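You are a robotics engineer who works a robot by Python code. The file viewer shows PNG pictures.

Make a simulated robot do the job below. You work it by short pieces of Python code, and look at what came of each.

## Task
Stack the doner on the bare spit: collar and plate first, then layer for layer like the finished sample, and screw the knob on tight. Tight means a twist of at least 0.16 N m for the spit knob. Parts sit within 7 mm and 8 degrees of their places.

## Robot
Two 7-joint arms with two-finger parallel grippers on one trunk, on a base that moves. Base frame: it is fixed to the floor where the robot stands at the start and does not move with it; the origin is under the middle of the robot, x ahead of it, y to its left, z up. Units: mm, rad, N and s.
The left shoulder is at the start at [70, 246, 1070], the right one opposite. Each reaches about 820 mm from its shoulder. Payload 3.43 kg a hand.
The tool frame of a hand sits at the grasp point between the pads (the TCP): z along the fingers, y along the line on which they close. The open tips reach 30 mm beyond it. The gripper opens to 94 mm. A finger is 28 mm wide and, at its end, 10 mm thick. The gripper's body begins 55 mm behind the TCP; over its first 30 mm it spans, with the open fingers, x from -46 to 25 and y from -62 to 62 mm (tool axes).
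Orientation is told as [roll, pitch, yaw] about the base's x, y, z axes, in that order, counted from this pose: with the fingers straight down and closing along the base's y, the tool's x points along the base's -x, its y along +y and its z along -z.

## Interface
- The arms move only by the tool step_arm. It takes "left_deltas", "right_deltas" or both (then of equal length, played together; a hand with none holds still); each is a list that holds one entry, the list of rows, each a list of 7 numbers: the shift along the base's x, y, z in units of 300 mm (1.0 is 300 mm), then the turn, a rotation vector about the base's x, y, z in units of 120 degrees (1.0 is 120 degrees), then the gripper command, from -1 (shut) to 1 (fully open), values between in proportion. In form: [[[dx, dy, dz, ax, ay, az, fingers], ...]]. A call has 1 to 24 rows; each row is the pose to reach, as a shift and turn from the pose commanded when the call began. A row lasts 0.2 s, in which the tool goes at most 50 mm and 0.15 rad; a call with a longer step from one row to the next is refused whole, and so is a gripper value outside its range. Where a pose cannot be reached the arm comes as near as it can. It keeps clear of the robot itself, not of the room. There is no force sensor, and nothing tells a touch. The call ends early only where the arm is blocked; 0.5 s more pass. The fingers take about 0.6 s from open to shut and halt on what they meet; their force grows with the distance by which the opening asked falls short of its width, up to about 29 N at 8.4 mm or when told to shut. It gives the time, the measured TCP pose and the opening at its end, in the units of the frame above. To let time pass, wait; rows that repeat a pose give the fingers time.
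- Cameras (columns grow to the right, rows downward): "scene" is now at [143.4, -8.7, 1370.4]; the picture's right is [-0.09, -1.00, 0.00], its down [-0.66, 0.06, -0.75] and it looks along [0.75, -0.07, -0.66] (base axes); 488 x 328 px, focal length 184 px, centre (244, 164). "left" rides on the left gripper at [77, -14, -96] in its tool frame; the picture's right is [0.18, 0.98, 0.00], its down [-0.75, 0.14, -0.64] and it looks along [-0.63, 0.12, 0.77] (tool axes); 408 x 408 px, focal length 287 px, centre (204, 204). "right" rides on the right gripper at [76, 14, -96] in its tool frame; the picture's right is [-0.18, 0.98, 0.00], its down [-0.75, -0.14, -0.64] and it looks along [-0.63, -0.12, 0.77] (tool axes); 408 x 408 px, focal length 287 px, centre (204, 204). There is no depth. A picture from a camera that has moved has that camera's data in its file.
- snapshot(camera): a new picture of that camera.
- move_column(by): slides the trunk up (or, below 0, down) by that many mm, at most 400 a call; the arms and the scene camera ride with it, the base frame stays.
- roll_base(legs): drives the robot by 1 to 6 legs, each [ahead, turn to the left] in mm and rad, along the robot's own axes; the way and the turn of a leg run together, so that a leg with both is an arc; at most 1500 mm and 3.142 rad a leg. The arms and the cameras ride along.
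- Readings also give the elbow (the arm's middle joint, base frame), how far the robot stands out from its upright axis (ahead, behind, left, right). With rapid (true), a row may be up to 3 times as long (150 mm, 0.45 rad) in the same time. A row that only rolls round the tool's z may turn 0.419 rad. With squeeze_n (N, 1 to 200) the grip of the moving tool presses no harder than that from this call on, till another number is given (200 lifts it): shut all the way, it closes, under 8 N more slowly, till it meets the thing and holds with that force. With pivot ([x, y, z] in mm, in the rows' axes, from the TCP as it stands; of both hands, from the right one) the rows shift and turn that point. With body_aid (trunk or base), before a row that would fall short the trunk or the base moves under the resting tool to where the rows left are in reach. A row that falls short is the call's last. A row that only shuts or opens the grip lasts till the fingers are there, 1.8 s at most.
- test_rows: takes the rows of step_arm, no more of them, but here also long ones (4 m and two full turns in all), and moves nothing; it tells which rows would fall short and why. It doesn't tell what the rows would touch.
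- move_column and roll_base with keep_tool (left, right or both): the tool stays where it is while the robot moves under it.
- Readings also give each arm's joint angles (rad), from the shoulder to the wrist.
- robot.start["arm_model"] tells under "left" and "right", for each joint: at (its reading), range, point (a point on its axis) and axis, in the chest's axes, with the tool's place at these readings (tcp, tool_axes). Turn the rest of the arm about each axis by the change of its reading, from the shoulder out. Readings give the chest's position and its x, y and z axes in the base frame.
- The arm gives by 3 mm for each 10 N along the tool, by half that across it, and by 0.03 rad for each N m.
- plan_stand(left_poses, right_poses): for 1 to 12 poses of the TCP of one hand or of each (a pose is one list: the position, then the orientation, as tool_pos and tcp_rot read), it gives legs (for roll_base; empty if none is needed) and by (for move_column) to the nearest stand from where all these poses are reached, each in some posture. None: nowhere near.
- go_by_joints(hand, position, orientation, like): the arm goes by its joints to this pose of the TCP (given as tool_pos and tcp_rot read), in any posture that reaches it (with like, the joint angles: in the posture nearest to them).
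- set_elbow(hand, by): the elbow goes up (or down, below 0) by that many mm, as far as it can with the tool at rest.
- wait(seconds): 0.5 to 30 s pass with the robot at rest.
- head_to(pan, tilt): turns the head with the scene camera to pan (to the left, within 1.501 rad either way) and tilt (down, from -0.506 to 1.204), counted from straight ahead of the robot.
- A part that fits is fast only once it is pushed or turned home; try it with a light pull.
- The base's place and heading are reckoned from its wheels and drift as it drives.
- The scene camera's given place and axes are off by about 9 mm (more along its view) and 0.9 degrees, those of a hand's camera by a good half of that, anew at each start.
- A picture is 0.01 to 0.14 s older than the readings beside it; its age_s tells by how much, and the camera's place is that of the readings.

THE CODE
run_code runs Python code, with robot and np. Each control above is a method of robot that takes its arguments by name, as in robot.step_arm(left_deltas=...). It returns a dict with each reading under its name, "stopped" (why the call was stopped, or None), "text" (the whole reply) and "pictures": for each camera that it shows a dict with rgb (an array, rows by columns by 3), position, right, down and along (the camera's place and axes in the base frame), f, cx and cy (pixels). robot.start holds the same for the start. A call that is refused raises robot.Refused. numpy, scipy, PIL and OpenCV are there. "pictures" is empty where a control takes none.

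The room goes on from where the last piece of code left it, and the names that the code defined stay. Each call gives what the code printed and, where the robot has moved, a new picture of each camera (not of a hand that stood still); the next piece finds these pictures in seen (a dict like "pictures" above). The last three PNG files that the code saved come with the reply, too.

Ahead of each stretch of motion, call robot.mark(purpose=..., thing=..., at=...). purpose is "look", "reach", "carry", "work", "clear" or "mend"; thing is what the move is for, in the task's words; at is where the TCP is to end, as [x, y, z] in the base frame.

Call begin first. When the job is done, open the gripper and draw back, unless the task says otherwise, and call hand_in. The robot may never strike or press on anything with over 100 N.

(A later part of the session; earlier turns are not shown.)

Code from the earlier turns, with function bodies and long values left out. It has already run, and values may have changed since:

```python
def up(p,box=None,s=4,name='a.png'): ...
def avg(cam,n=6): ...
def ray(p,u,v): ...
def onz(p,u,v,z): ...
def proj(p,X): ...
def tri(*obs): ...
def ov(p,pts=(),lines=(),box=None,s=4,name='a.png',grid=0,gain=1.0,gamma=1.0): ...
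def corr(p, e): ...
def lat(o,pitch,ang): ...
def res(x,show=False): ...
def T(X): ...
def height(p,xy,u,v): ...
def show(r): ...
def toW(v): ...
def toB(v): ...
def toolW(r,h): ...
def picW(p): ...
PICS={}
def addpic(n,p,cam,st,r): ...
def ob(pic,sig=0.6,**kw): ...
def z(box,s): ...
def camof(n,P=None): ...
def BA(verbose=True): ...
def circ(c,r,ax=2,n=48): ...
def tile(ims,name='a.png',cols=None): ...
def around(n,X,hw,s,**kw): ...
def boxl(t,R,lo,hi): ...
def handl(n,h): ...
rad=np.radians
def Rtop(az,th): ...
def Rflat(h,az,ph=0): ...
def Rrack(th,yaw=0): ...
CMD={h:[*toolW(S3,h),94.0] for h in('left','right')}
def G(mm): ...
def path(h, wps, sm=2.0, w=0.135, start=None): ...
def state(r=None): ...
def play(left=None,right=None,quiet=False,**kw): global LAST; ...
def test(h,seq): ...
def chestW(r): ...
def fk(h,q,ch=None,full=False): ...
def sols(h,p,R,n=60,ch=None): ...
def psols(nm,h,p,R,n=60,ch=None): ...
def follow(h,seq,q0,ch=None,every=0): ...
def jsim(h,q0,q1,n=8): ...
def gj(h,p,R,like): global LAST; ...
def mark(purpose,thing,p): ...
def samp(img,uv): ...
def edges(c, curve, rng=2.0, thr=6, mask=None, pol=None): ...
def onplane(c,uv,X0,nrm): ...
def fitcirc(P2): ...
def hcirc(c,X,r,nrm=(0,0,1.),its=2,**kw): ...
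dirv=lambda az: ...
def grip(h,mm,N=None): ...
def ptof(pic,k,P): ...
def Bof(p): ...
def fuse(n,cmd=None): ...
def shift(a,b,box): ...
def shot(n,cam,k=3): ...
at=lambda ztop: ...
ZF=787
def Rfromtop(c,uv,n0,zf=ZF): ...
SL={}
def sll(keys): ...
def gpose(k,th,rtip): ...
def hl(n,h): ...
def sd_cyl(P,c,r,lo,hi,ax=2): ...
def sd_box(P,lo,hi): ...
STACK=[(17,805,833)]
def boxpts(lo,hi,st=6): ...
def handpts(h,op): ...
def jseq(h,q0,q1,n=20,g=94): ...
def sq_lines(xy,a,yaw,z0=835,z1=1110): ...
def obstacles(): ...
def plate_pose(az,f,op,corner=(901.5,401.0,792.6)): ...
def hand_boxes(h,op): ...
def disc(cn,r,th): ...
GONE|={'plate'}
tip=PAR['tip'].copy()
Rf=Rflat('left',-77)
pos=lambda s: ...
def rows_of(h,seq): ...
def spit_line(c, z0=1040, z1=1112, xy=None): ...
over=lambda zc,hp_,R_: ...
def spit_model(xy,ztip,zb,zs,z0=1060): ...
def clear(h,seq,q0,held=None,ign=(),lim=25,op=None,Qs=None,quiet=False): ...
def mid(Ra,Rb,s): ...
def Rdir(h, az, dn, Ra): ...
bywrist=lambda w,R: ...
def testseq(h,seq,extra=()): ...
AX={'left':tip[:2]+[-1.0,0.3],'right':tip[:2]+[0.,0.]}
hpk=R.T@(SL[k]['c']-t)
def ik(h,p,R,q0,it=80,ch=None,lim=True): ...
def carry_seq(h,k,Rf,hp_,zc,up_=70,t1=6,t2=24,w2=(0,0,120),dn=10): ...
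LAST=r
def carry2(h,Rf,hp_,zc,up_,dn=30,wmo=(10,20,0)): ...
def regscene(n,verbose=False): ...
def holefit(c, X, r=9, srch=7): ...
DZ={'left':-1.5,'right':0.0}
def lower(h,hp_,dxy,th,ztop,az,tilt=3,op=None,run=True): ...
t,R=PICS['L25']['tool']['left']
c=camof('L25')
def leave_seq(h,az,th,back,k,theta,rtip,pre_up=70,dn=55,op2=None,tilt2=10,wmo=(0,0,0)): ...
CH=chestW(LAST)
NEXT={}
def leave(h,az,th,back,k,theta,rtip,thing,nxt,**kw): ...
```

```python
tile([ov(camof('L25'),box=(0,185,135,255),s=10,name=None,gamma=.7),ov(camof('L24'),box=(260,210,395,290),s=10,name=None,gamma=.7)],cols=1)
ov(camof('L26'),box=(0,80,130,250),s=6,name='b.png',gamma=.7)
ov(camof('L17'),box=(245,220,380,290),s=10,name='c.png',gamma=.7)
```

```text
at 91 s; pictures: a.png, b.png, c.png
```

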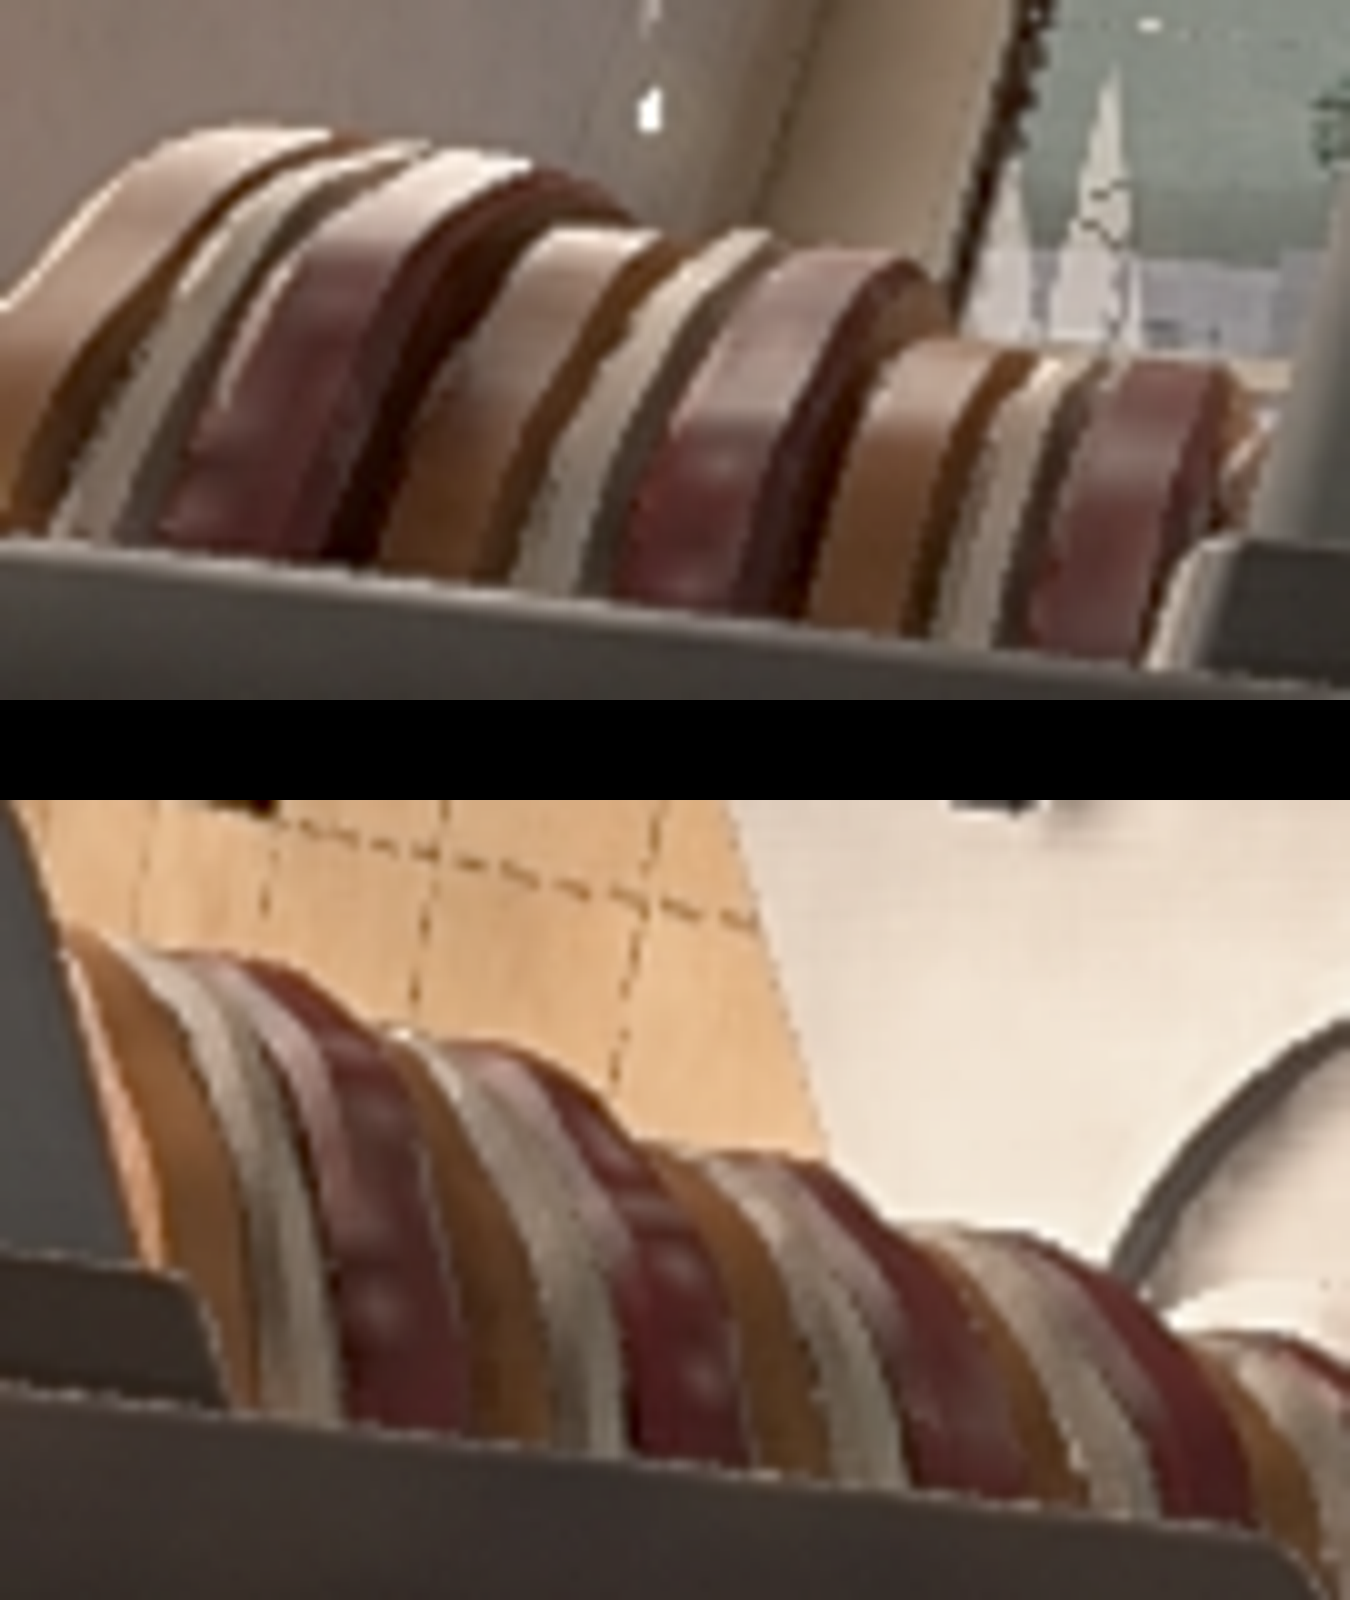

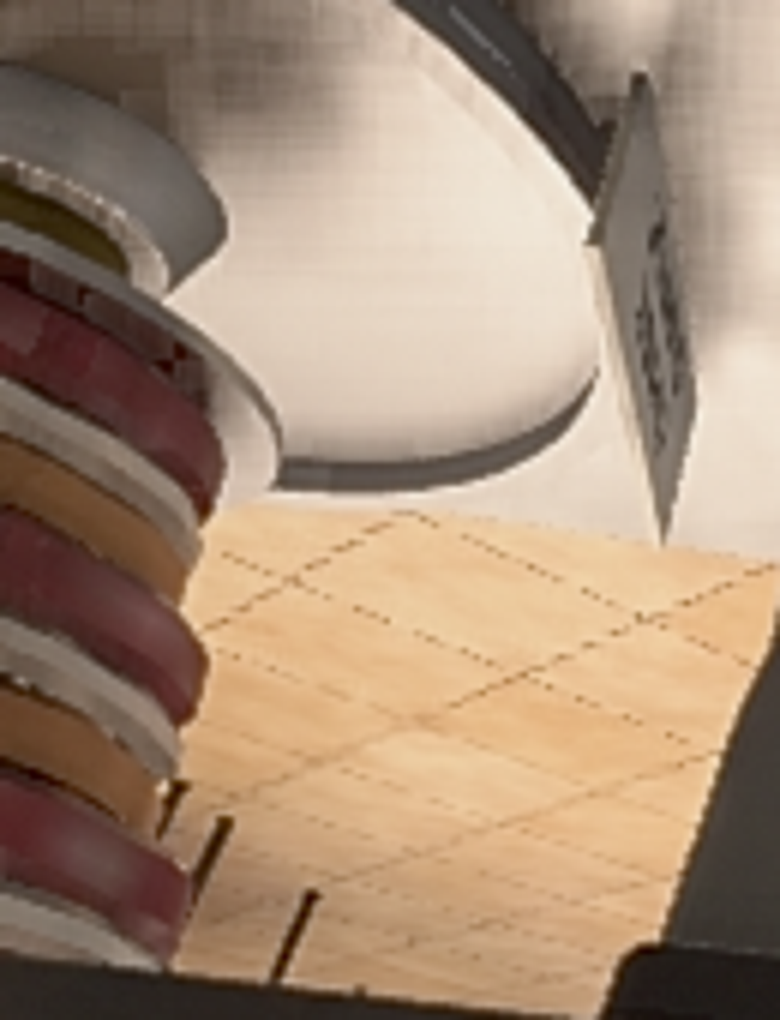

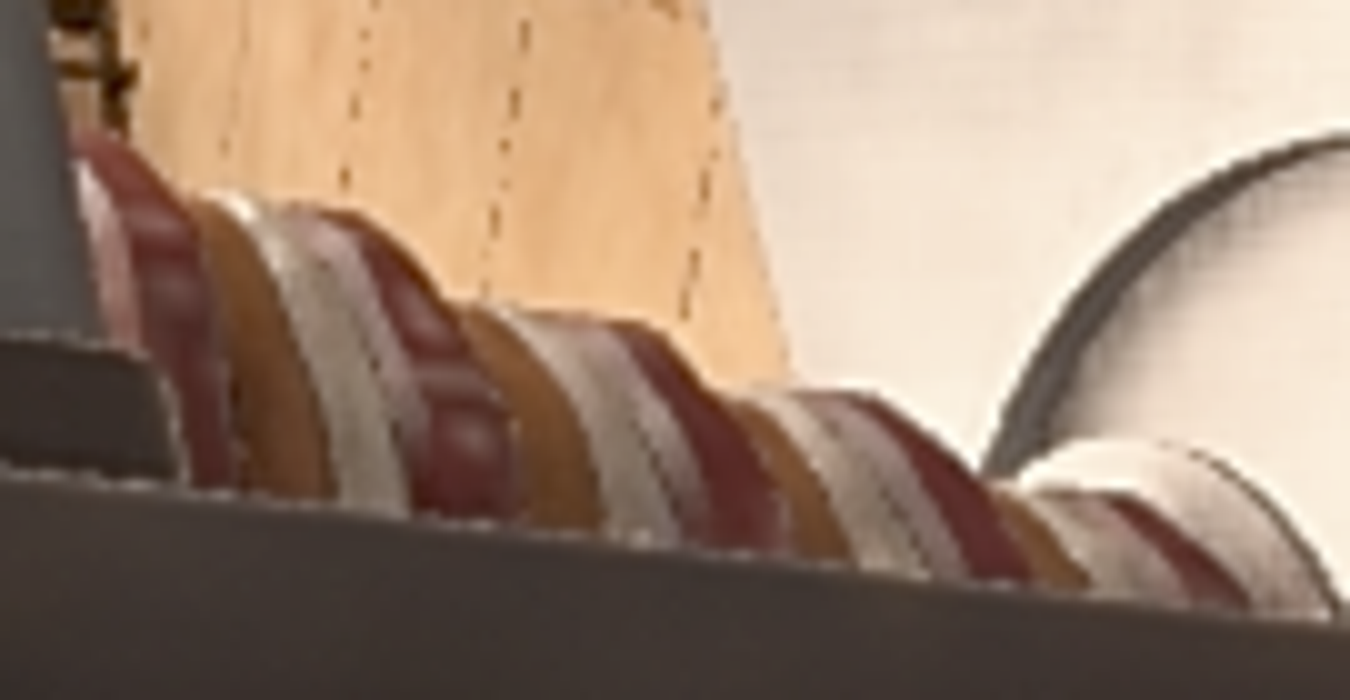

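```python
for k_,d in SL.items():
    if k_ in('L1','L5','R2','R5','R8'): d['th']=9.5
    elif k_ in('L2','L3','L4','R3','R7'): d['th']=17.5
    else: d['th']=16
def pick(h,k,thing,pg=None,Rr=None,via=None,N=20,op=None):
    global CH
    CH=chestW(LAST); op=op or SL[k]['th']+13
    if pg is None: _,pg,Rr=NEXT[h]
    p0=CMD[h][0]; dv=(p0-pg)/np.linalg.norm(p0-pg)
    seq=path(h,(via or [])+[(pg+dv*22,Rr,op,30),(pg,Rr,op,13)])
    Q=clear(h,seq,LAST[h+'_joint angles'],lim=12,ign=(k,)); assert min([v[0] for v in clear.best.values()]+[99])>0.5 and not clear.bad
    assert testseq(h,seq)
    mark('reach',thing,pg); play(**{h:seq},quiet=True); r=grip(h,0,N)
    n='%s_%s'%(h[0].upper(),k); shot(n,h,2); t,R=PICS[n]['tool'][h]; hp_=R.T@(SL[k]['c']-t); print('in hand',hp_,'opening',r[h+'_opening']); hp_[1]=0
    GONE.add(k); return hp_,r[h+'_opening']
pg,Rr=gpose('R5',48,23)
hpk,opk=pick('right','R5','smallest white slice',pg+[0,-.5,0],Rr)
ov(camof('R_R5'),lines=sll(['R4','R5','R6']),box=(40,0,380,290),s=3,name='a.png',gamma=.7)
```

```text
right 7 rows; IK fails [] | near: R4-body 5@6, R4-finger 11@3, R6-finger 11@6
   q end [1.48, 0.94, 0.89, 1.29, -2.79, -0.28, 1.77] q6 -0.5 -0.28 q5 -2.79 -2.72 q7 1.62 1.77 q4max 1.8 max dq 0.13
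test: every row is in reach
  left tcp [697.3 427.6 956.3] err [ 0.1  0.4 -0.9] [0.002, -0.002, -0.0] open 23.5 q [2.25, 0.344, 0.333, 2.019, 0.878, 0.524, -1.396] elbow [ 476.8  560.9 1405.6]
  right tcp [ 836.4 -188.2  867.2] err [-1.7  1.   1.2] [0.001, 0.002, 0.0] open 9.1 q [1.396, 0.976, 1.028, 1.299, -2.684, -0.302, 1.59] elbow [ 440.4 -245.1 1206.4]
  t 93.4 chest z 1252.8
in hand [-0.1 -0.4 54.2] opening 9.1
at 93 s; pictures: scene, right, a.png
```

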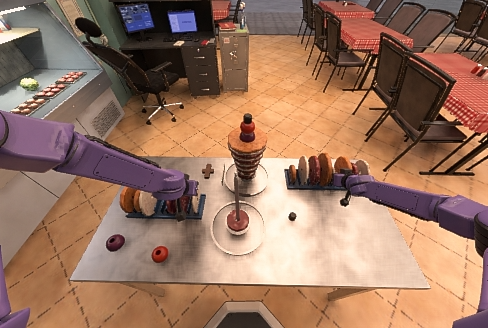

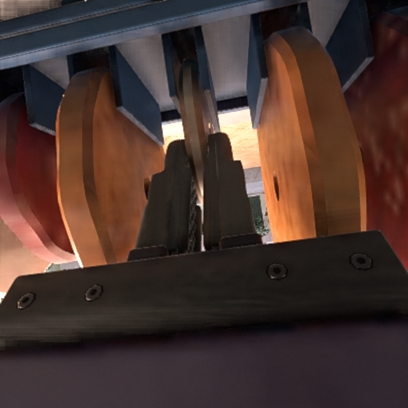

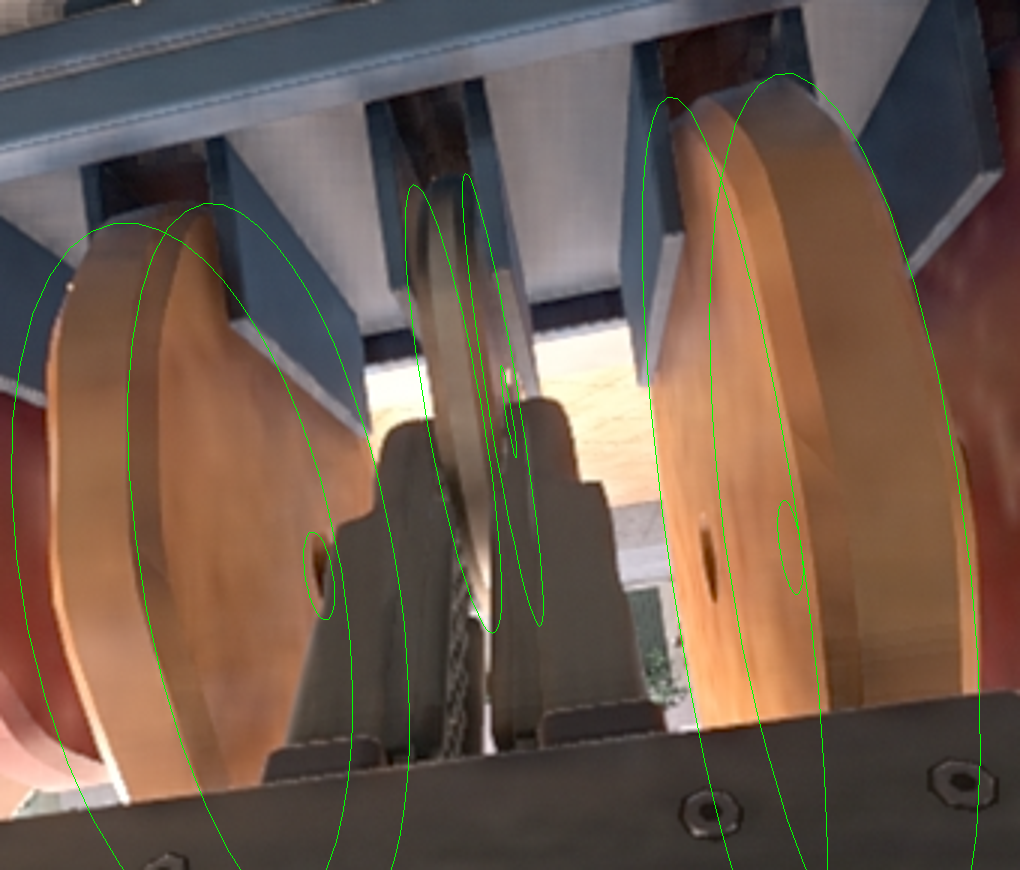

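```python
def carry3(h,k,az,hp_,th,dn=38,wmo=(0,0,0),back=15):
    p0,Rr,_=CMD[h]; s=1 if h=='left' else -1; Rf_=Rflat(h,az); d=SL[k]; zc=tip[2]+20+th/2
    tops=[SL[j]['c'][2]+SL[j]['R'] for j in SL if j not in GONE and j[0]==k[0] and -10<s*(d['c'][1]-SL[j]['c'][1])<100]
    up_=max(max(tops+[0])+4-ZF,62)
    pf=np.r_[AX[h],zc]-Rf_@hp_; p1=p0+[0,0,45]; p2=p0+[-back*(up_>80),0,up_]
    w1=p2-190*Rr[:,2]; wf=pf-190*Rf_[:,2]; Rm=Rdir(h,az*.5,dn,mid(Rr,Rf_,.5)); wm=(w1+wf)/2; wm[2]=max(w1[2],wf[2],(w1[2]+wf[2])/2+30)
    R2=Rdir(h,az*.85,6,mid(Rr,Rf_,.85)); w2=wf*.85+wm*.15; w2[2]=wf[2]+38
    return path(h,[(p0+[0,0,25],None,None,22),(p1,),(p2,),(bywrist(wm+np.array(wmo)*[1,s,1],Rm),Rm),(bywrist(w2+[0,s*22,0],R2),R2),(pf,Rf_,None,25)],w=.145)
k='R5'; SL[k]['th']=10; CH=chestW(LAST)
for dn in(28,38):
    seq=carry3('right',k,85,hpk,10,dn=dn)
    Q=clear('right',seq,LAST['right_joint angles'],held=disc(hpk,44,10),lim=25,op=9,ign=('rackR',)); print(Q[::3].round(2))
    low=(seq[-1][0]-[0,0,290],seq[-1][1],0); Q2=clear('right',path('right',[low],start=seq[-1]),Q[-1],op=9)
    testseq('right',seq,[low])
```

```text
right 20 rows; IK fails [] | near: R4-body 9@0, R4-held 11@5, table-held 12@0, R6-finger 18@0, R4-finger 18@0, spit-tip 18@19, spit-held 20@18, R6-tip 23@0, R6-body 23@0, R4-tip 23@0
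   q end [1.21, 1.09, 1.71, 2.1, 0.05, -0.54, -0.03] q6 -0.54 -0.19 q5 -2.67 0.05 q7 -0.03 1.58 q4max 2.11 max dq 0.26
[[ 1.4  1.   1.   1.3 -2.7 -0.3  1.6]
 [ 1.9  1.1  0.7  1.6 -2.3 -0.4  1.3]
 [ 2.2  1.2  0.6  1.8 -1.8 -0.4  1.1]
 [ 2.2  1.2  0.7  1.9 -1.5 -0.2  0.9]
 [ 1.8  1.2  1.2  2.  -0.8 -0.3  0.4]
 [ 1.4  1.2  1.6  2.1 -0.2 -0.4  0.1]
 [ 1.2  1.1  1.7  2.1  0.  -0.5 -0. ]]
right 9 rows; IK fails [] | near: stack-finger 7@8, stack-tip 9@8, spit-tip 16@1
   q end [0.64, 0.71, 1.73, 1.4, 0.19, -0.95, -0.53] q6 -0.95 -0.54 q5 0.06 0.19 q7 -0.53 -0.06 q4max 2.09 max dq 0.13
test: every row is in reach
right 20 rows; IK fails [] | near: R4-held 8@5, R4-body 9@0, table-held 12@0, R6-finger 18@0, R4-finger 18@0, spit-tip 18@19, spit-held 20@18, R6-tip 23@0, R6-body 23@0, R4-tip 23@0
   q end [1.27, 1.09, 1.64, 2.1, 0.12, -0.54, -0.09] q6 -0.54 -0.31 q5 -2.67 0.12 q7 -0.09 1.58 q4max 2.11 max dq 0.23
[[ 1.4  1.   1.   1.3 -2.7 -0.3  1.6]
 [ 1.8  1.1  0.8  1.6 -2.3 -0.4  1.3]
 [ 2.2  1.2  0.6  1.8 -1.8 -0.5  1.1]
 [ 2.2  1.1  0.7  1.9 -1.4 -0.3  0.9]
 [ 1.9  1.2  1.1  2.  -0.7 -0.4  0.4]
 [ 1.5  1.2  1.5  2.1 -0.1 -0.4  0. ]
 [ 1.3  1.1  1.6  2.1  0.1 -0.5 -0.1]]
right 9 rows; IK fails [] | near: stack-finger 7@8, stack-tip 9@8, spit-tip 16@1
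   q end [0.69, 0.71, 1.67, 1.4, 0.26, -0.94, -0.58] q6 -0.94 -0.54 q5 0.13 0.26 q7 -0.58 -0.12 q4max 2.09 max dq 0.13
test: every row is in reach
at 93 s; pictures: scene
```

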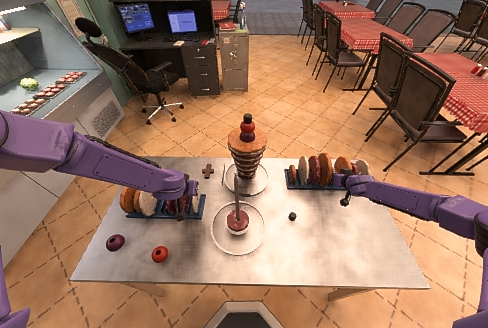

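```python
def carry3(h,k,az,hp_,th,dn=38,wmo=(0,0,0),back=15):
    p0,Rr,_=CMD[h]; s=1 if h=='left' else -1; Rf_=Rflat(h,az); d=SL[k]; zc=tip[2]+20+th/2
    tops=[SL[j]['c'][2]+SL[j]['R'] for j in SL if j not in GONE and j[0]==k[0] and -10<s*(d['c'][1]-SL[j]['c'][1])<100]
    up_=max(max(tops+[0])+20-ZF,72)
    pf=np.r_[AX[h],zc]-Rf_@hp_; p1=p0+[0,0,45]; p2=p0+[-back*(up_>80),0,up_]
    w1=p2-190*Rr[:,2]; wf=pf-190*Rf_[:,2]; Rm=Rdir(h,az*.5,dn,mid(Rr,Rf_,.5)); wm=(w1+wf)/2; wm[2]=max(w1[2],wf[2],(w1[2]+wf[2])/2+30)
    R2=Rdir(h,az*.85,6,mid(Rr,Rf_,.85)); w2=wf*.85+wm*.15; w2[2]=wf[2]+38
    return path(h,[(p0+[0,0,25],None,None,22),(p1,),(p2,),(bywrist(wm+np.array(wmo)*[1,s,1],Rm),Rm),(bywrist(w2+[0,s*22,0],R2),R2),(pf,Rf_,None,25)],w=.145)
ZTOP=853.5
def plan_carry(h,k,az,hp_,th,**kw):
    global CH
    CH=chestW(LAST); seq=carry3(h,k,az,hp_,th,**kw)
    Q=clear(h,seq,LAST[h+'_joint angles'],held=disc(hp_,SL[k]['R']+2,th),lim=18,op=th,ign=('rackL','rackR','table'))
    worst=min([v[0] for kk,v in clear.best.items() if v[1]>0]+[99]); good=worst>7 and not clear.bad
    low=(np.r_[seq[-1][0][:2],ZTOP+25],seq[-1][1],0)
    return seq,good and testseq(h,seq,[low])
def measure(h,k,hp_,th):
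    n=h[0].upper()+'h_'+k; shot(n,h,2); shot('Ah_'+k,'scene',8); cs=regscene('Ah_'+k); t,R=PICS[n]['tool'][h]
    X=t+R@hp_+[0,0,th/2+DZ[h]]; H=holefit(cs,X); sl=spit_line(cs,max(ZTOP+20,960),1040) if ZTOP<1000 else (-.3,)
    err=t-CMD[h][0]; dxy=-(H[:2]-tip[:2]-[0.2,-.3])+0.5*err[:2]; dxy=np.array(dxy)
    print('  hole',H[:2]-tip[:2],'hand err',err,'spit t',round(sl[0],1),'-> shift',dxy,'tilt',np.round(np.degrees(np.arccos(abs(R[2,1]))),2))
    tile([around(cs,H,12,22,lines=[circ(H,9)],gamma=.9),ov(camof(n),[tip,t+R@hp_],[circ(t+R@hp_+[0,0,s_*th/2],SL[k]['R']) for s_ in(-1,1)],box=(110,10,330,260),s=2.1,name=None,gamma=.7)])
    return dxy
def carry(h,k,az,hp_,th,thing,**kw):
    seq,good=plan_carry(h,k,az,hp_,th,**kw); assert good
    mark('carry',thing,np.r_[seq[-1][0][:2],ZTOP+25]); play(**{h:seq}); return measure(h,k,hp_,th)
dxy=carry('right','R5',85,hpk,10,'smallest white slice')
```

```text
right 20 rows; IK fails [] | near: R4-body 9@0, R6-finger 17@0, R4-finger 17@0
   q end [1.27, 1.09, 1.64, 2.1, 0.13, -0.54, -0.1] q6 -0.54 -0.31 q5 -2.67 0.13 q7 -0.1 1.58 q4max 2.11 max dq 0.22
test: every row is in reach
  left tcp [697.3 427.5 956.3] err [ 0.1  0.3 -0.9] [0.002, -0.002, -0.0] open 23.5 q [2.257, 0.342, 0.332, 2.023, 0.887, 0.522, -1.4] elbow [ 476.   561.  1404.5]
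  right tcp [ 628.3  195.6 1168.9] err [0.  1.1 1.4] [0.002, 0.001, -0.002] open 9.1 q [1.271, 1.094, 1.651, 2.1, 0.113, -0.534, -0.073] elbow [ 415.4 -264.1 1205.4]
  t 98.1 chest z 1249.9
  reg 11 [-0.1 -0.3 -0.8]
  hole grid [-1.1 -0.1] edge [-1.   0.1] r 8.3 n 48 score 8.7
  hole [-1.   0.1] hand err [-0.2 -0.1  1.3] spit t -0.6 -> shift [ 1.1 -0.5] tilt 0.15
at 98 s; pictures: scene, right, a.png
```

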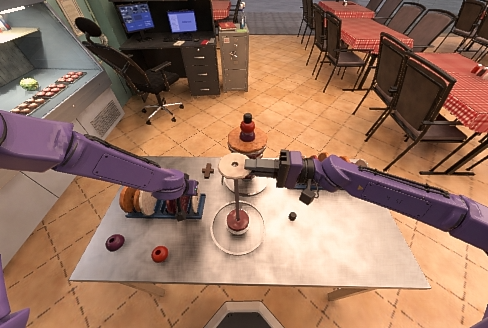

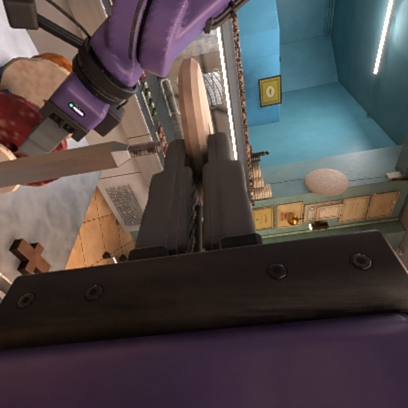

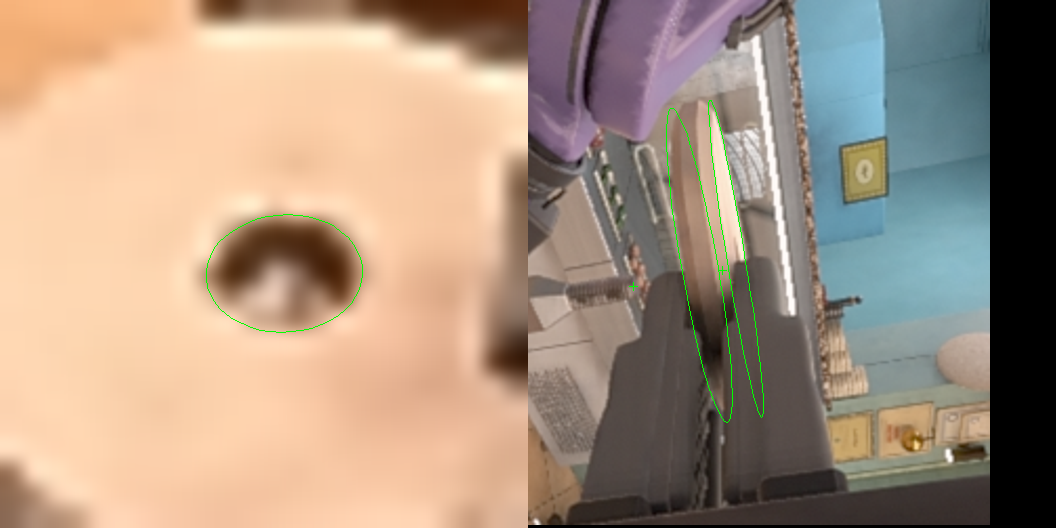

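```python
def finish(h,k,az,hp_,th,dxy,thing,nk,theta,rtip,**kw):
    global ZTOP,CH
    op0=LAST[h+'_opening']; CH=chestW(LAST)
    lower(h,hp_,dxy,th,ZTOP,az)
    n=h[0].upper()+'l_'+k; shot(n,h,2); t,R=PICS[n]['tool'][h]
    im=ov(camof(n),[t+R@hp_],[circ(np.r_[tip[:2],ZTOP-DZ[h]],STACK[-1][0]-1)],box=(90,0,330,270),s=2.6,name=None,gamma=.7)
    tile([im],'b.png')
    assert np.linalg.norm(t-CMD[h][0])<3.5 and abs(LAST[h+'_opening']-op0)<.6
    STACK.append((SL[k]['R']+1,ZTOP,ZTOP+th)); ZTOP+=th; CH=chestW(LAST)
    back=SL[k]['R']+2-(hp_[2]-30)+10
    if nk is None: return
    leave(h,az,th,back,nk,theta,rtip,thing,'',**kw)
    shot('Ad_'+k,'scene',4); shot(h[0].upper()+'p_'+nk,h,2)
    j=int(nk[1]); nb=[x_ for x_ in(nk[0]+str(j-1),nk,nk[0]+str(j+1)) if x_ in SL and x_ not in GONE]
    tile([im,around('Ad_'+k,np.r_[tip[:2],ZTOP],44,8,lines=[circ(np.r_[tip[:2],ZTOP],SL[k]['R'])])],'b.png')
    ov(camof(h[0].upper()+'p_'+nk),lines=sll(nb),box=(40,0,368,270),s=2.3,name='c.png',gamma=.75)
finish('right','R5',85,hpk,10,dxy,'smallest white slice','R1',42,21,dn=45)
```

```text
right 16 rows; IK fails [] | near: stack-tip 9@15, stack-finger 9@15
   q end [0.72, 0.74, 1.65, 1.45, 0.21, -0.87, -0.55] q6 -0.87 -0.54 q5 0.11 0.21 q7 -0.55 -0.08 q4max 2.1 max dq 0.09
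release mid z 876.4
  left tcp [697.1 428.  956.3] err [-0.1  0.8 -0.9] [0.004, -0.002, 0.001] open 23.5 q [2.257, 0.344, 0.33, 2.023, 0.883, 0.522, -1.4] elbow [ 476.   561.  1404.5]
  right tcp [628.  193.7 880.5] err [-1.5 -0.5  1.2] [0.006, 0.002, 0.001] open 9.1 q [0.705, 0.738, 1.674, 1.447, 0.185, -0.88, -0.534] elbow [ 416.  -194.3 1075.1]
  t 101.8 chest z 1251.4
right 17 rows; IK fails [] | near: R2-finger 15@16
   q end [2.04, -0.14, -0.1, 1.54, -0.22, 0.26, 0.27] q6 -0.88 0.3 q5 -0.72 0.18 q7 -0.54 0.27 q4max 1.91 max dq 0.23
test: every row is in reach
  left tcp [697.2 428.3 956.3] err [ 0.   1.1 -0.9] [0.002, -0.002, -0.0] open 23.5 q [2.257, 0.344, 0.33, 2.023, 0.885, 0.522, -1.4] elbow [ 476.   561.  1404.5]
  right tcp [843.4  -5.5 937.7] err [-1.5 -0.8 -0.7] [0.001, 0.0, -0.003] open 28.4 q [2.046, -0.127, -0.087, 1.541, -0.206, 0.26, 0.243] elbow [ 526.8   14.8 1358.8]
  t 106.9 chest z 1251.4
at 107 s; pictures: scene, right, b.png, c.png
```

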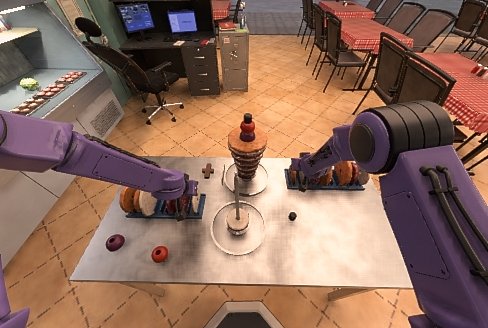

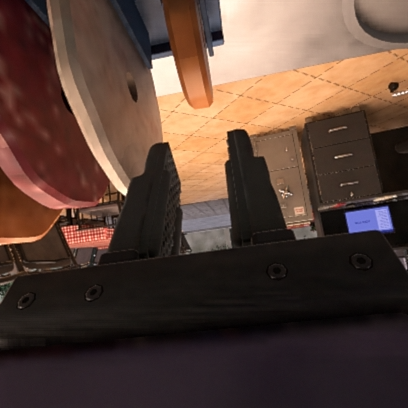

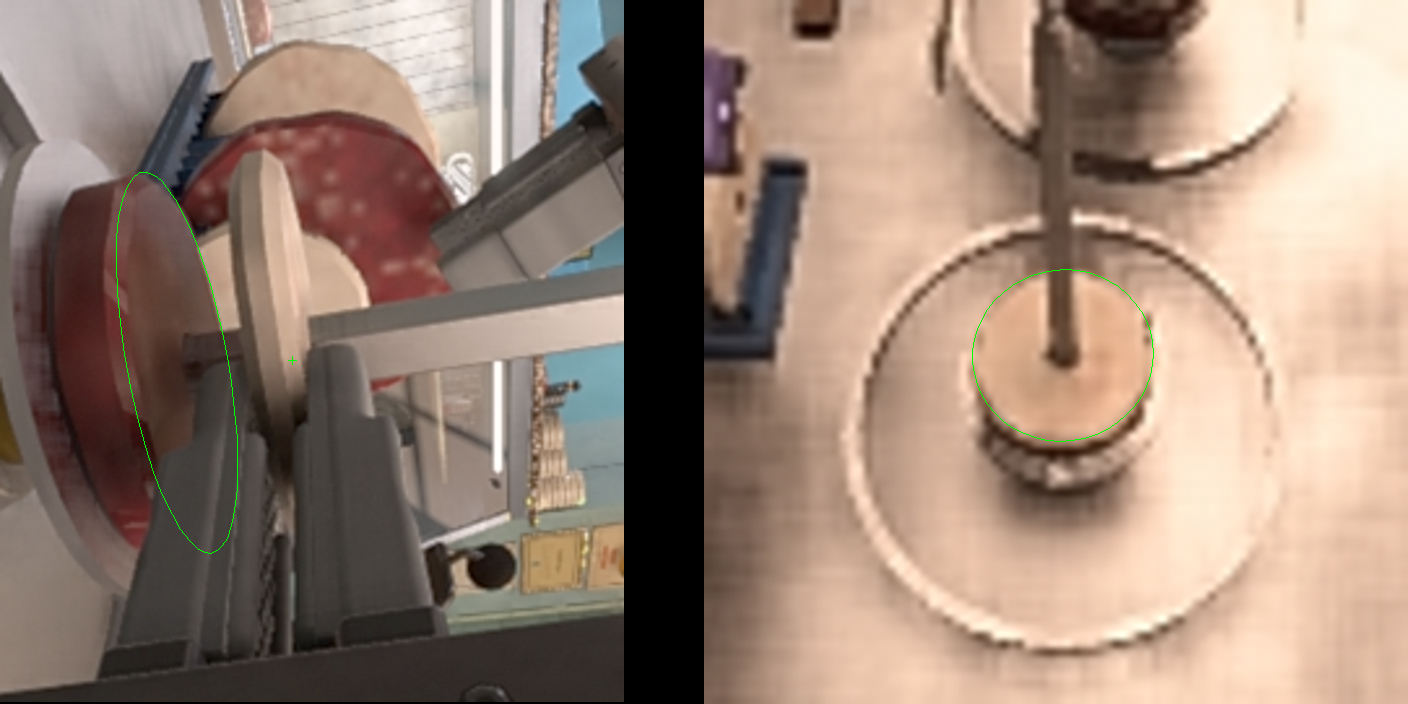

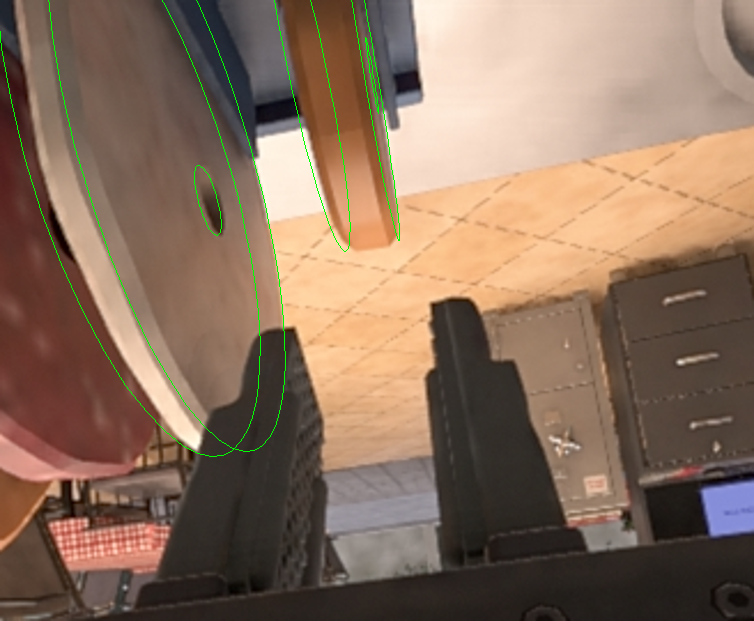

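```python
hpk,opk=pick('right','R1','smallest orange slice')
thk=opk+1.0; SL['R1']['th']=thk
dxy=carry('right','R1',85,hpk,thk,'smallest orange slice')
```

```text
right 6 rows; IK fails [] | near: R2-finger 11@5
   q end [1.83, -0.15, -0.13, 1.39, -0.18, 0.33, 0.23] q6 0.27 0.33 q5 -0.2 -0.18 q7 0.23 0.24 q4max 1.53 max dq 0.06
test: every row is in reach
  left tcp [697.2 428.2 956.3] err [ 0.1  1.  -0.9] [0.002, -0.002, -0.0] open 23.5 q [2.257, 0.344, 0.33, 2.023, 0.885, 0.522, -1.4] elbow [ 476.   561.  1404.5]
  right tcp [844.1  -3.9 869.2] err [-0.7  0.8  0.8] [0.001, 0.0, -0.003] open 15.5 q [1.831, -0.152, -0.129, 1.389, -0.175, 0.326, 0.225] elbow [ 543.4   21.3 1293.9]
  t 109.8 chest z 1251.4
in hand [-0.2 -0.8 51.8] opening 15.5
right 17 rows; IK fails [] | near: sample-held -4@8, spit-tip 16@16, R2-finger 18@0
   q end [1.23, 1.08, 1.69, 2.1, 0.06, -0.52, -0.03] q6 -0.52 0.33 q5 -0.54 0.06 q7 -0.03 0.31 q4max 2.11 max dq 0.24
Traceback (most recent call last):
  File "code80", line 4, in <module>
    dxy=carry('right','R1',85,hpk,thk,'smallest orange slice')
  File "code78", line 26, in carry
    seq,good=plan_carry(h,k,az,hp_,th,**kw); assert good
                                                    ^^^^
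AssertionError
at 110 s; pictures: scene, right
```

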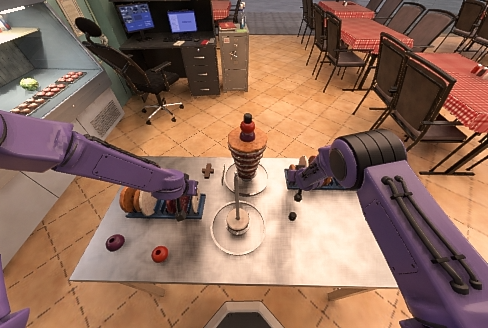

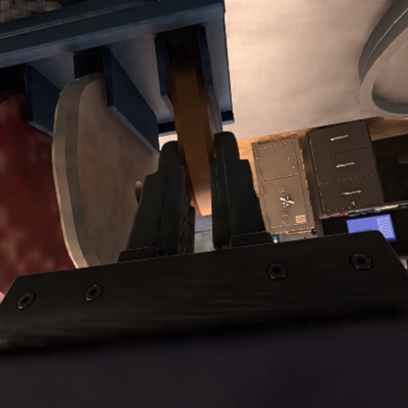

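```python
def plan_carry(h,k,az,hp_,th,**kw):
    global CH
    CH=chestW(LAST); held=disc(hp_,SL[k]['R']+2,th)
    for wmo in[(0,0,0),(-20,20,0),(-40,40,0),(-60,55,0),(-80,70,0),(-90,90,10)]:
        seq=carry3(h,k,az,hp_,th,wmo=wmo,**kw)
        Q=clear(h,seq,LAST[h+'_joint angles'],held=held,lim=45,op=th,ign=('rackL','rackR','table'),quiet=True)
        if min([v[0] for kk,v in clear.best.items() if kk[0]=='sample']+[99])>35: break
    print('wmo',wmo); Q=clear(h,seq,LAST[h+'_joint angles'],held=held,lim=18,op=th,ign=('rackL','rackR','table'))
    worst=min([v[0] for kk,v in clear.best.items() if v[1]>0]+[99]); good=worst>7 and not clear.bad
    low=(np.r_[seq[-1][0][:2],ZTOP+25],seq[-1][1],0)
    return seq,good and testseq(h,seq,[low])
dxy=carry('right','R1',85,hpk,thk,'smallest orange slice')
```

```text
wmo (-40, 40, 0)
right 17 rows; IK fails [] | near: spit-tip 16@16, R2-finger 18@0
   q end [1.26, 1.09, 1.66, 2.1, 0.09, -0.52, -0.06] q6 -0.52 0.33 q5 -0.62 0.09 q7 -0.06 0.32 q4max 2.11 max dq 0.26
test: every row is in reach
  left tcp [697.3 428.1 956.3] err [ 0.1  0.9 -0.9] [0.002, -0.002, -0.0] open 23.5 q [2.257, 0.344, 0.33, 2.023, 0.885, 0.522, -1.4] elbow [ 476.   561.  1404.5]
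  right tcp [ 628.1  197.9 1171.8] err [-0.3  0.9  1. ] [-0.0, -0.004, 0.0] open 15.4 q [1.318, 1.087, 1.607, 2.1, 0.147, -0.525, -0.103] elbow [ 420.6 -266.5 1214.7]
  t 113.8 chest z 1251.4
  reg 10 [-0.  -0.4 -0.4]
  hole grid [-0.2  0.5] edge [-0.5  1. ] r 8.2 n 43 score 7.8
  hole [-0.5  1. ] hand err [-0.1  0.5  0.6] spit t -0.3 -> shift [ 0.7 -1. ] tilt 0.23
at 114 s; pictures: scene, right, a.png
```

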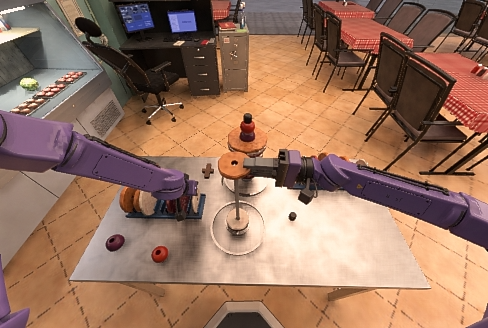

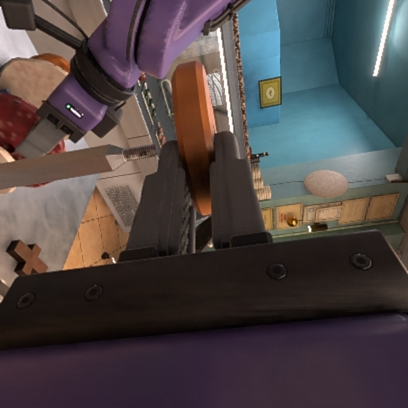

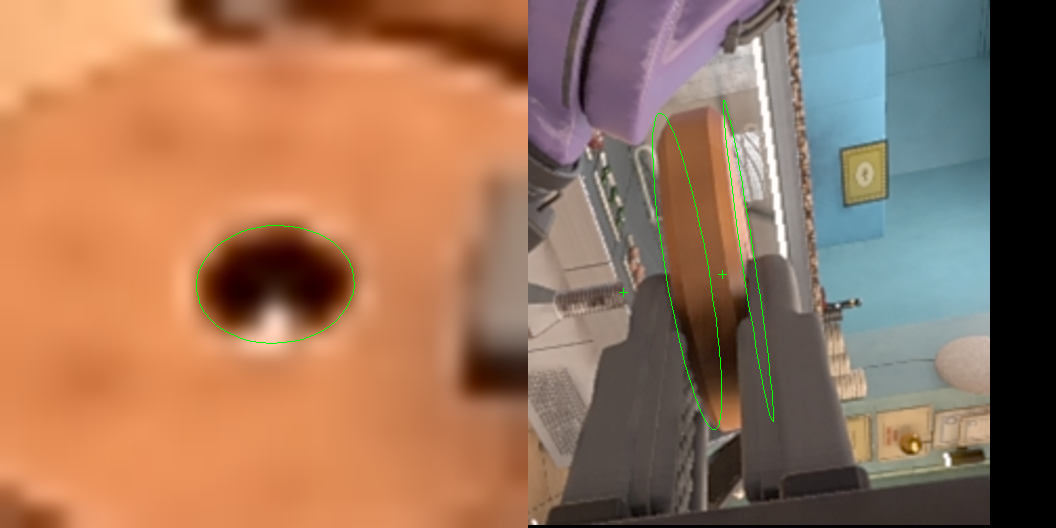

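```python
finish('right','R1',85,hpk,thk,dxy,'smallest orange slice','R7',48,24,dn=40,wmo=(-30,0,0))
```

```text
right 17 rows; IK fails [] | near: stack-finger 8@16, stack-tip 9@16, spit-tip 13@16
   q end [0.76, 0.76, 1.61, 1.5, 0.24, -0.83, -0.57] q6 -0.83 -0.52 q5 0.15 0.24 q7 -0.57 -0.12 q4max 2.1 max dq 0.08
release mid z 889.8
  left tcp [697.  427.8 956.7] err [-0.2  0.6 -0.5] [0.004, -0.002, 0.001] open 23.5 q [2.26, 0.342, 0.33, 2.025, 0.89, 0.52, -1.401] elbow [ 476.   561.  1404.5]
  right tcp [628.  196.4 891.3] err [-1.1  0.3 -1.2] [0.003, -0.003, 0.0] open 15.4 q [0.757, 0.763, 1.623, 1.499, 0.223, -0.845, -0.559] elbow [ 419.7 -201.8 1084.4]
  t 117.7 chest z 1249.2
right 21 rows; IK fails [] | near: R6-tip 12@20, spit-tip 15@0
   q end [1.76, 1.1, 0.73, 1.28, -1.62, -0.16, 0.5] q6 -0.86 -0.16 q5 -1.62 0.23 q7 -0.56 0.51 q4max 2.03 max dq 0.23
test: every row is in reach
  left tcp [697.2 428.1 956.4] err [ 0.   0.9 -0.8] [0.002, -0.003, 0.001] open 23.5 q [2.264, 0.342, 0.33, 2.025, 0.894, 0.518, -1.403] elbow [ 475.3  564.3 1402.6]
  right tcp [ 833.7 -279.3  948.2] err [-2.8  1.3  2.6] [0.001, -0.002, 0.0] open 29.4 q [1.73, 1.131, 0.799, 1.3, -1.663, -0.195, 0.515] elbow [ 407.3 -273.6 1251.1]
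  t 123.0 chest z 1248.5
at 123 s; pictures: scene, right, b.png, c.png
```

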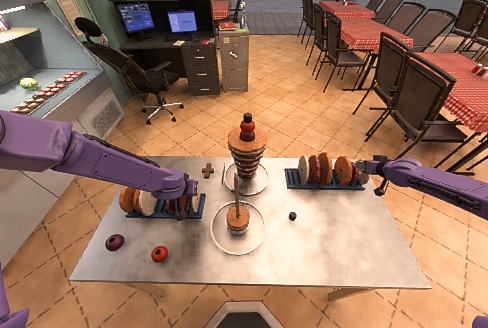

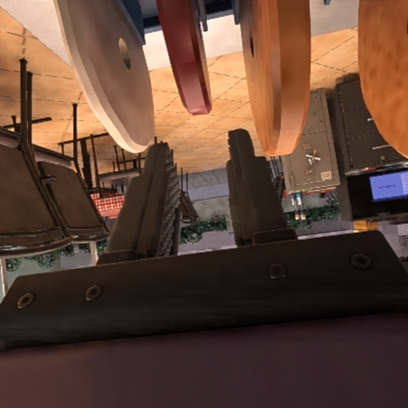

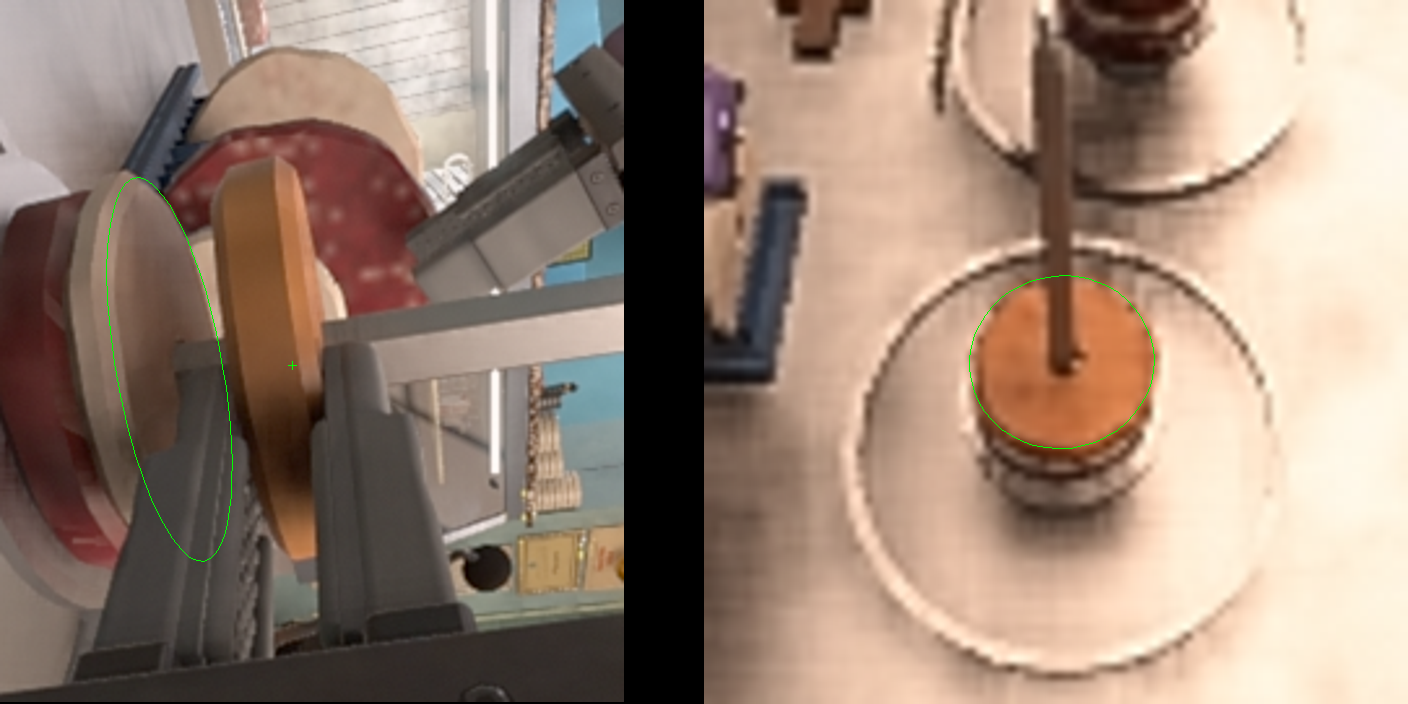

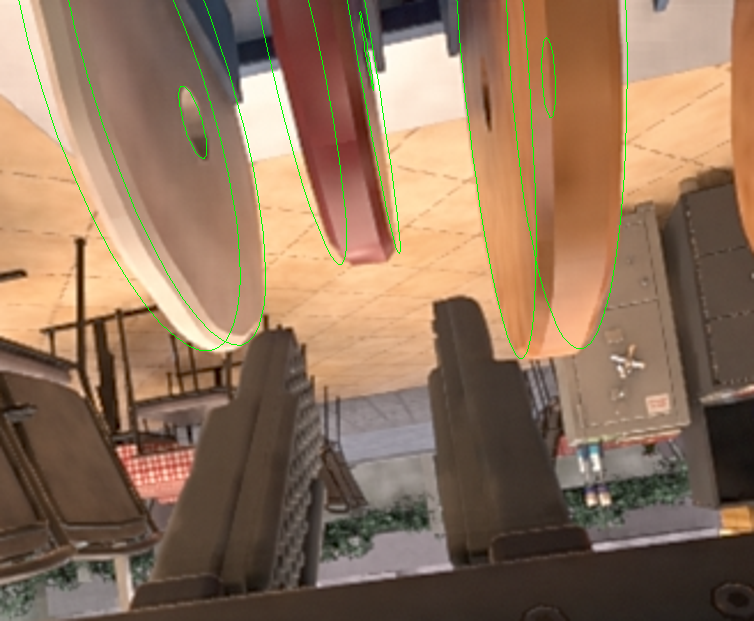

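```python
ZTOP=879.3
for k_,d in SL.items(): d['th']=10 if k_ in('L1','L5','R2','R5','R8') else 16.2
hpk,opk=pick('right','R7','second red slice')
thk=16.1
dxy=carry('right','R7',85,hpk,thk,'second red slice')
```

```text
right 6 rows; IK fails [] | near: R6-finger 7@1, R8-finger 11@5, R6-tip 12@1
   q end [1.51, 0.98, 0.79, 1.1, -1.69, 0.0, 0.54] q6 -0.17 0.0 q5 -1.69 -1.64 q7 0.5 0.54 q4max 1.27 max dq 0.06
test: every row is in reach
  left tcp [697.1 428.2 956.4] err [-0.   1.  -0.8] [0.002, -0.003, 0.001] open 23.5 q [2.264, 0.342, 0.33, 2.025, 0.894, 0.518, -1.403] elbow [ 475.3  564.3 1402.6]
  right tcp [ 836.3 -279.3  876.2] err [-0.2  1.4  0.6] [0.001, -0.002, 0.0] open 15.7 q [1.511, 0.986, 0.799, 1.105, -1.749, 0.0, 0.593] elbow [ 437.6 -251.1 1218.6]
  t 125.4 chest z 1248.5
in hand [ 0.1 -0.7 54. ] opening 15.7
wmo (0, 0, 0)
right 21 rows; IK fails [] | near: R6-finger 14@0, R8-finger 18@0
   q end [1.39, 1.1, 1.53, 2.1, 0.23, -0.54, -0.16] q6 -0.57 -0.01 q5 -1.74 0.23 q7 -0.16 0.63 q4max 2.11 max dq 0.2
test: every row is in reach
  left tcp [697.3 428.2 956.3] err [ 0.2  1.  -0.9] [0.002, -0.003, 0.001] open 23.5 q [2.26, 0.342, 0.33, 2.023, 0.888, 0.52, -1.4] elbow [ 475.5  563.7 1407.8]
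  right tcp [ 629.4  193.5 1171.6] err [ 0.9 -1.2  1. ] [-0.005, 0.003, 0.005] open 15.6 q [1.374, 1.098, 1.55, 2.094, 0.202, -0.545, -0.129] elbow [ 418.4 -265.2 1218.9]
  t 130.3 chest z 1249.9
  reg 9 [ 0.  -0.3 -1. ]
  hole grid [-1.6 -1. ] edge [-1.  -1.1] r 8.2 n 42 score 6.8
  hole [-1.  -1.1] hand err [ 0.6 -1.1  0.3] spit t -0.6 -> shift [1.5 0.3] tilt 0.25
at 130 s; pictures: scene, right, a.png
```

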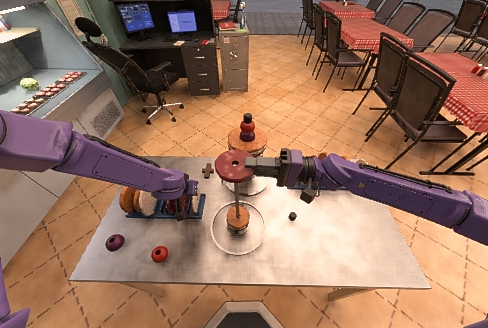

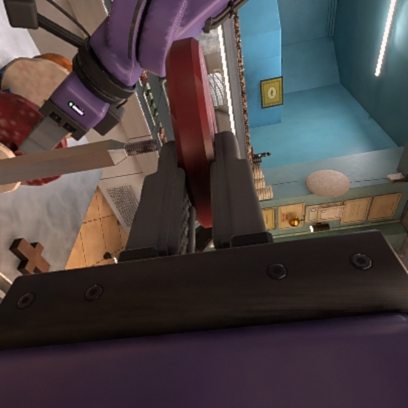

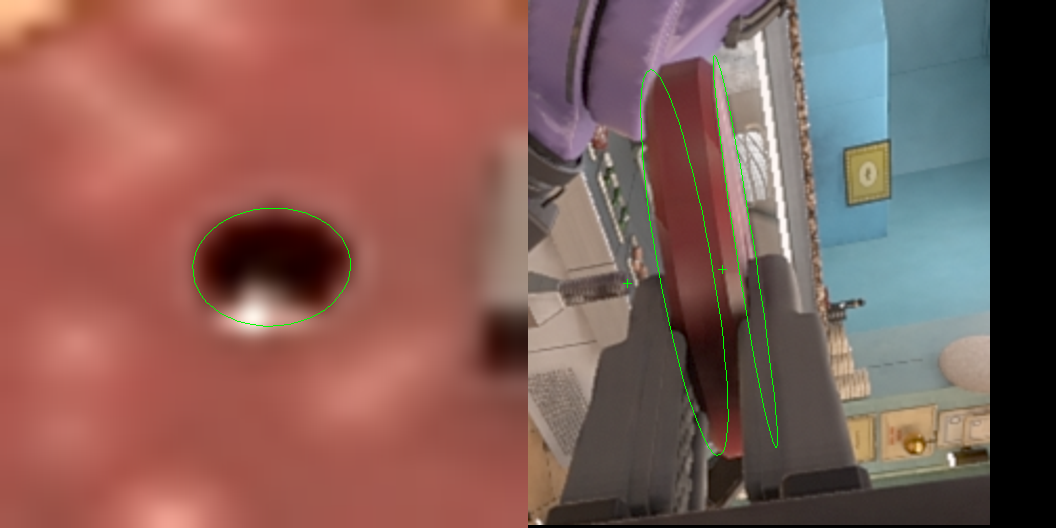

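```python
finish('right','R7',85,hpk,thk,dxy,'second red slice','R8',50,28,dn=40,wmo=(-30,0,0))
```

```text
right 16 rows; IK fails [] | near: stack-tip 8@15, stack-finger 8@15
   q end [0.84, 0.8, 1.55, 1.56, 0.29, -0.81, -0.59] q6 -0.81 -0.54 q5 0.21 0.29 q7 -0.59 -0.15 q4max 2.1 max dq 0.08
release mid z 905.3
  left tcp [697.3 428.1 956.3] err [ 0.1  0.9 -0.9] [0.002, -0.003, 0.001] open 23.5 q [2.258, 0.342, 0.33, 2.023, 0.887, 0.52, -1.4] elbow [ 475.5  563.7 1407.8]
  right tcp [630.1 195.7 908.6] err [0.1 0.6 0.5] [0.006, 0.002, 0.003] open 15.6 q [0.829, 0.798, 1.56, 1.557, 0.281, -0.819, -0.579] elbow [ 425.6 -206.7 1097.5]
  t 133.9 chest z 1250.0
right 22 rows; IK fails [] | near: 
   q end [1.6, 1.19, 0.97, 1.18, -1.07, -0.21, -0.17] q6 -0.85 -0.21 q5 -1.25 0.29 q7 -0.58 0.33 q4max 2.01 max dq 0.21
test: every row is in reach
  left tcp [697.2 428.2 956.4] err [ 0.1  1.  -0.8] [0.001, -0.002, -0.001] open 23.5 q [2.267, 0.34, 0.328, 2.026, 0.899, 0.517, -1.405] elbow [ 473.2  560.8 1402.2]
  right tcp [ 829.6 -326.8  957.8] err [-2.2 -0.2  2. ] [-0.001, 0.002, 0.003] open 23.7 q [1.607, 1.201, 0.981, 1.192, -1.084, -0.229, -0.159] elbow [ 393.  -282.1 1235.3]
  t 139.7 chest z 1248.2
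at 140 s; pictures: scene, right, b.png, c.png
```

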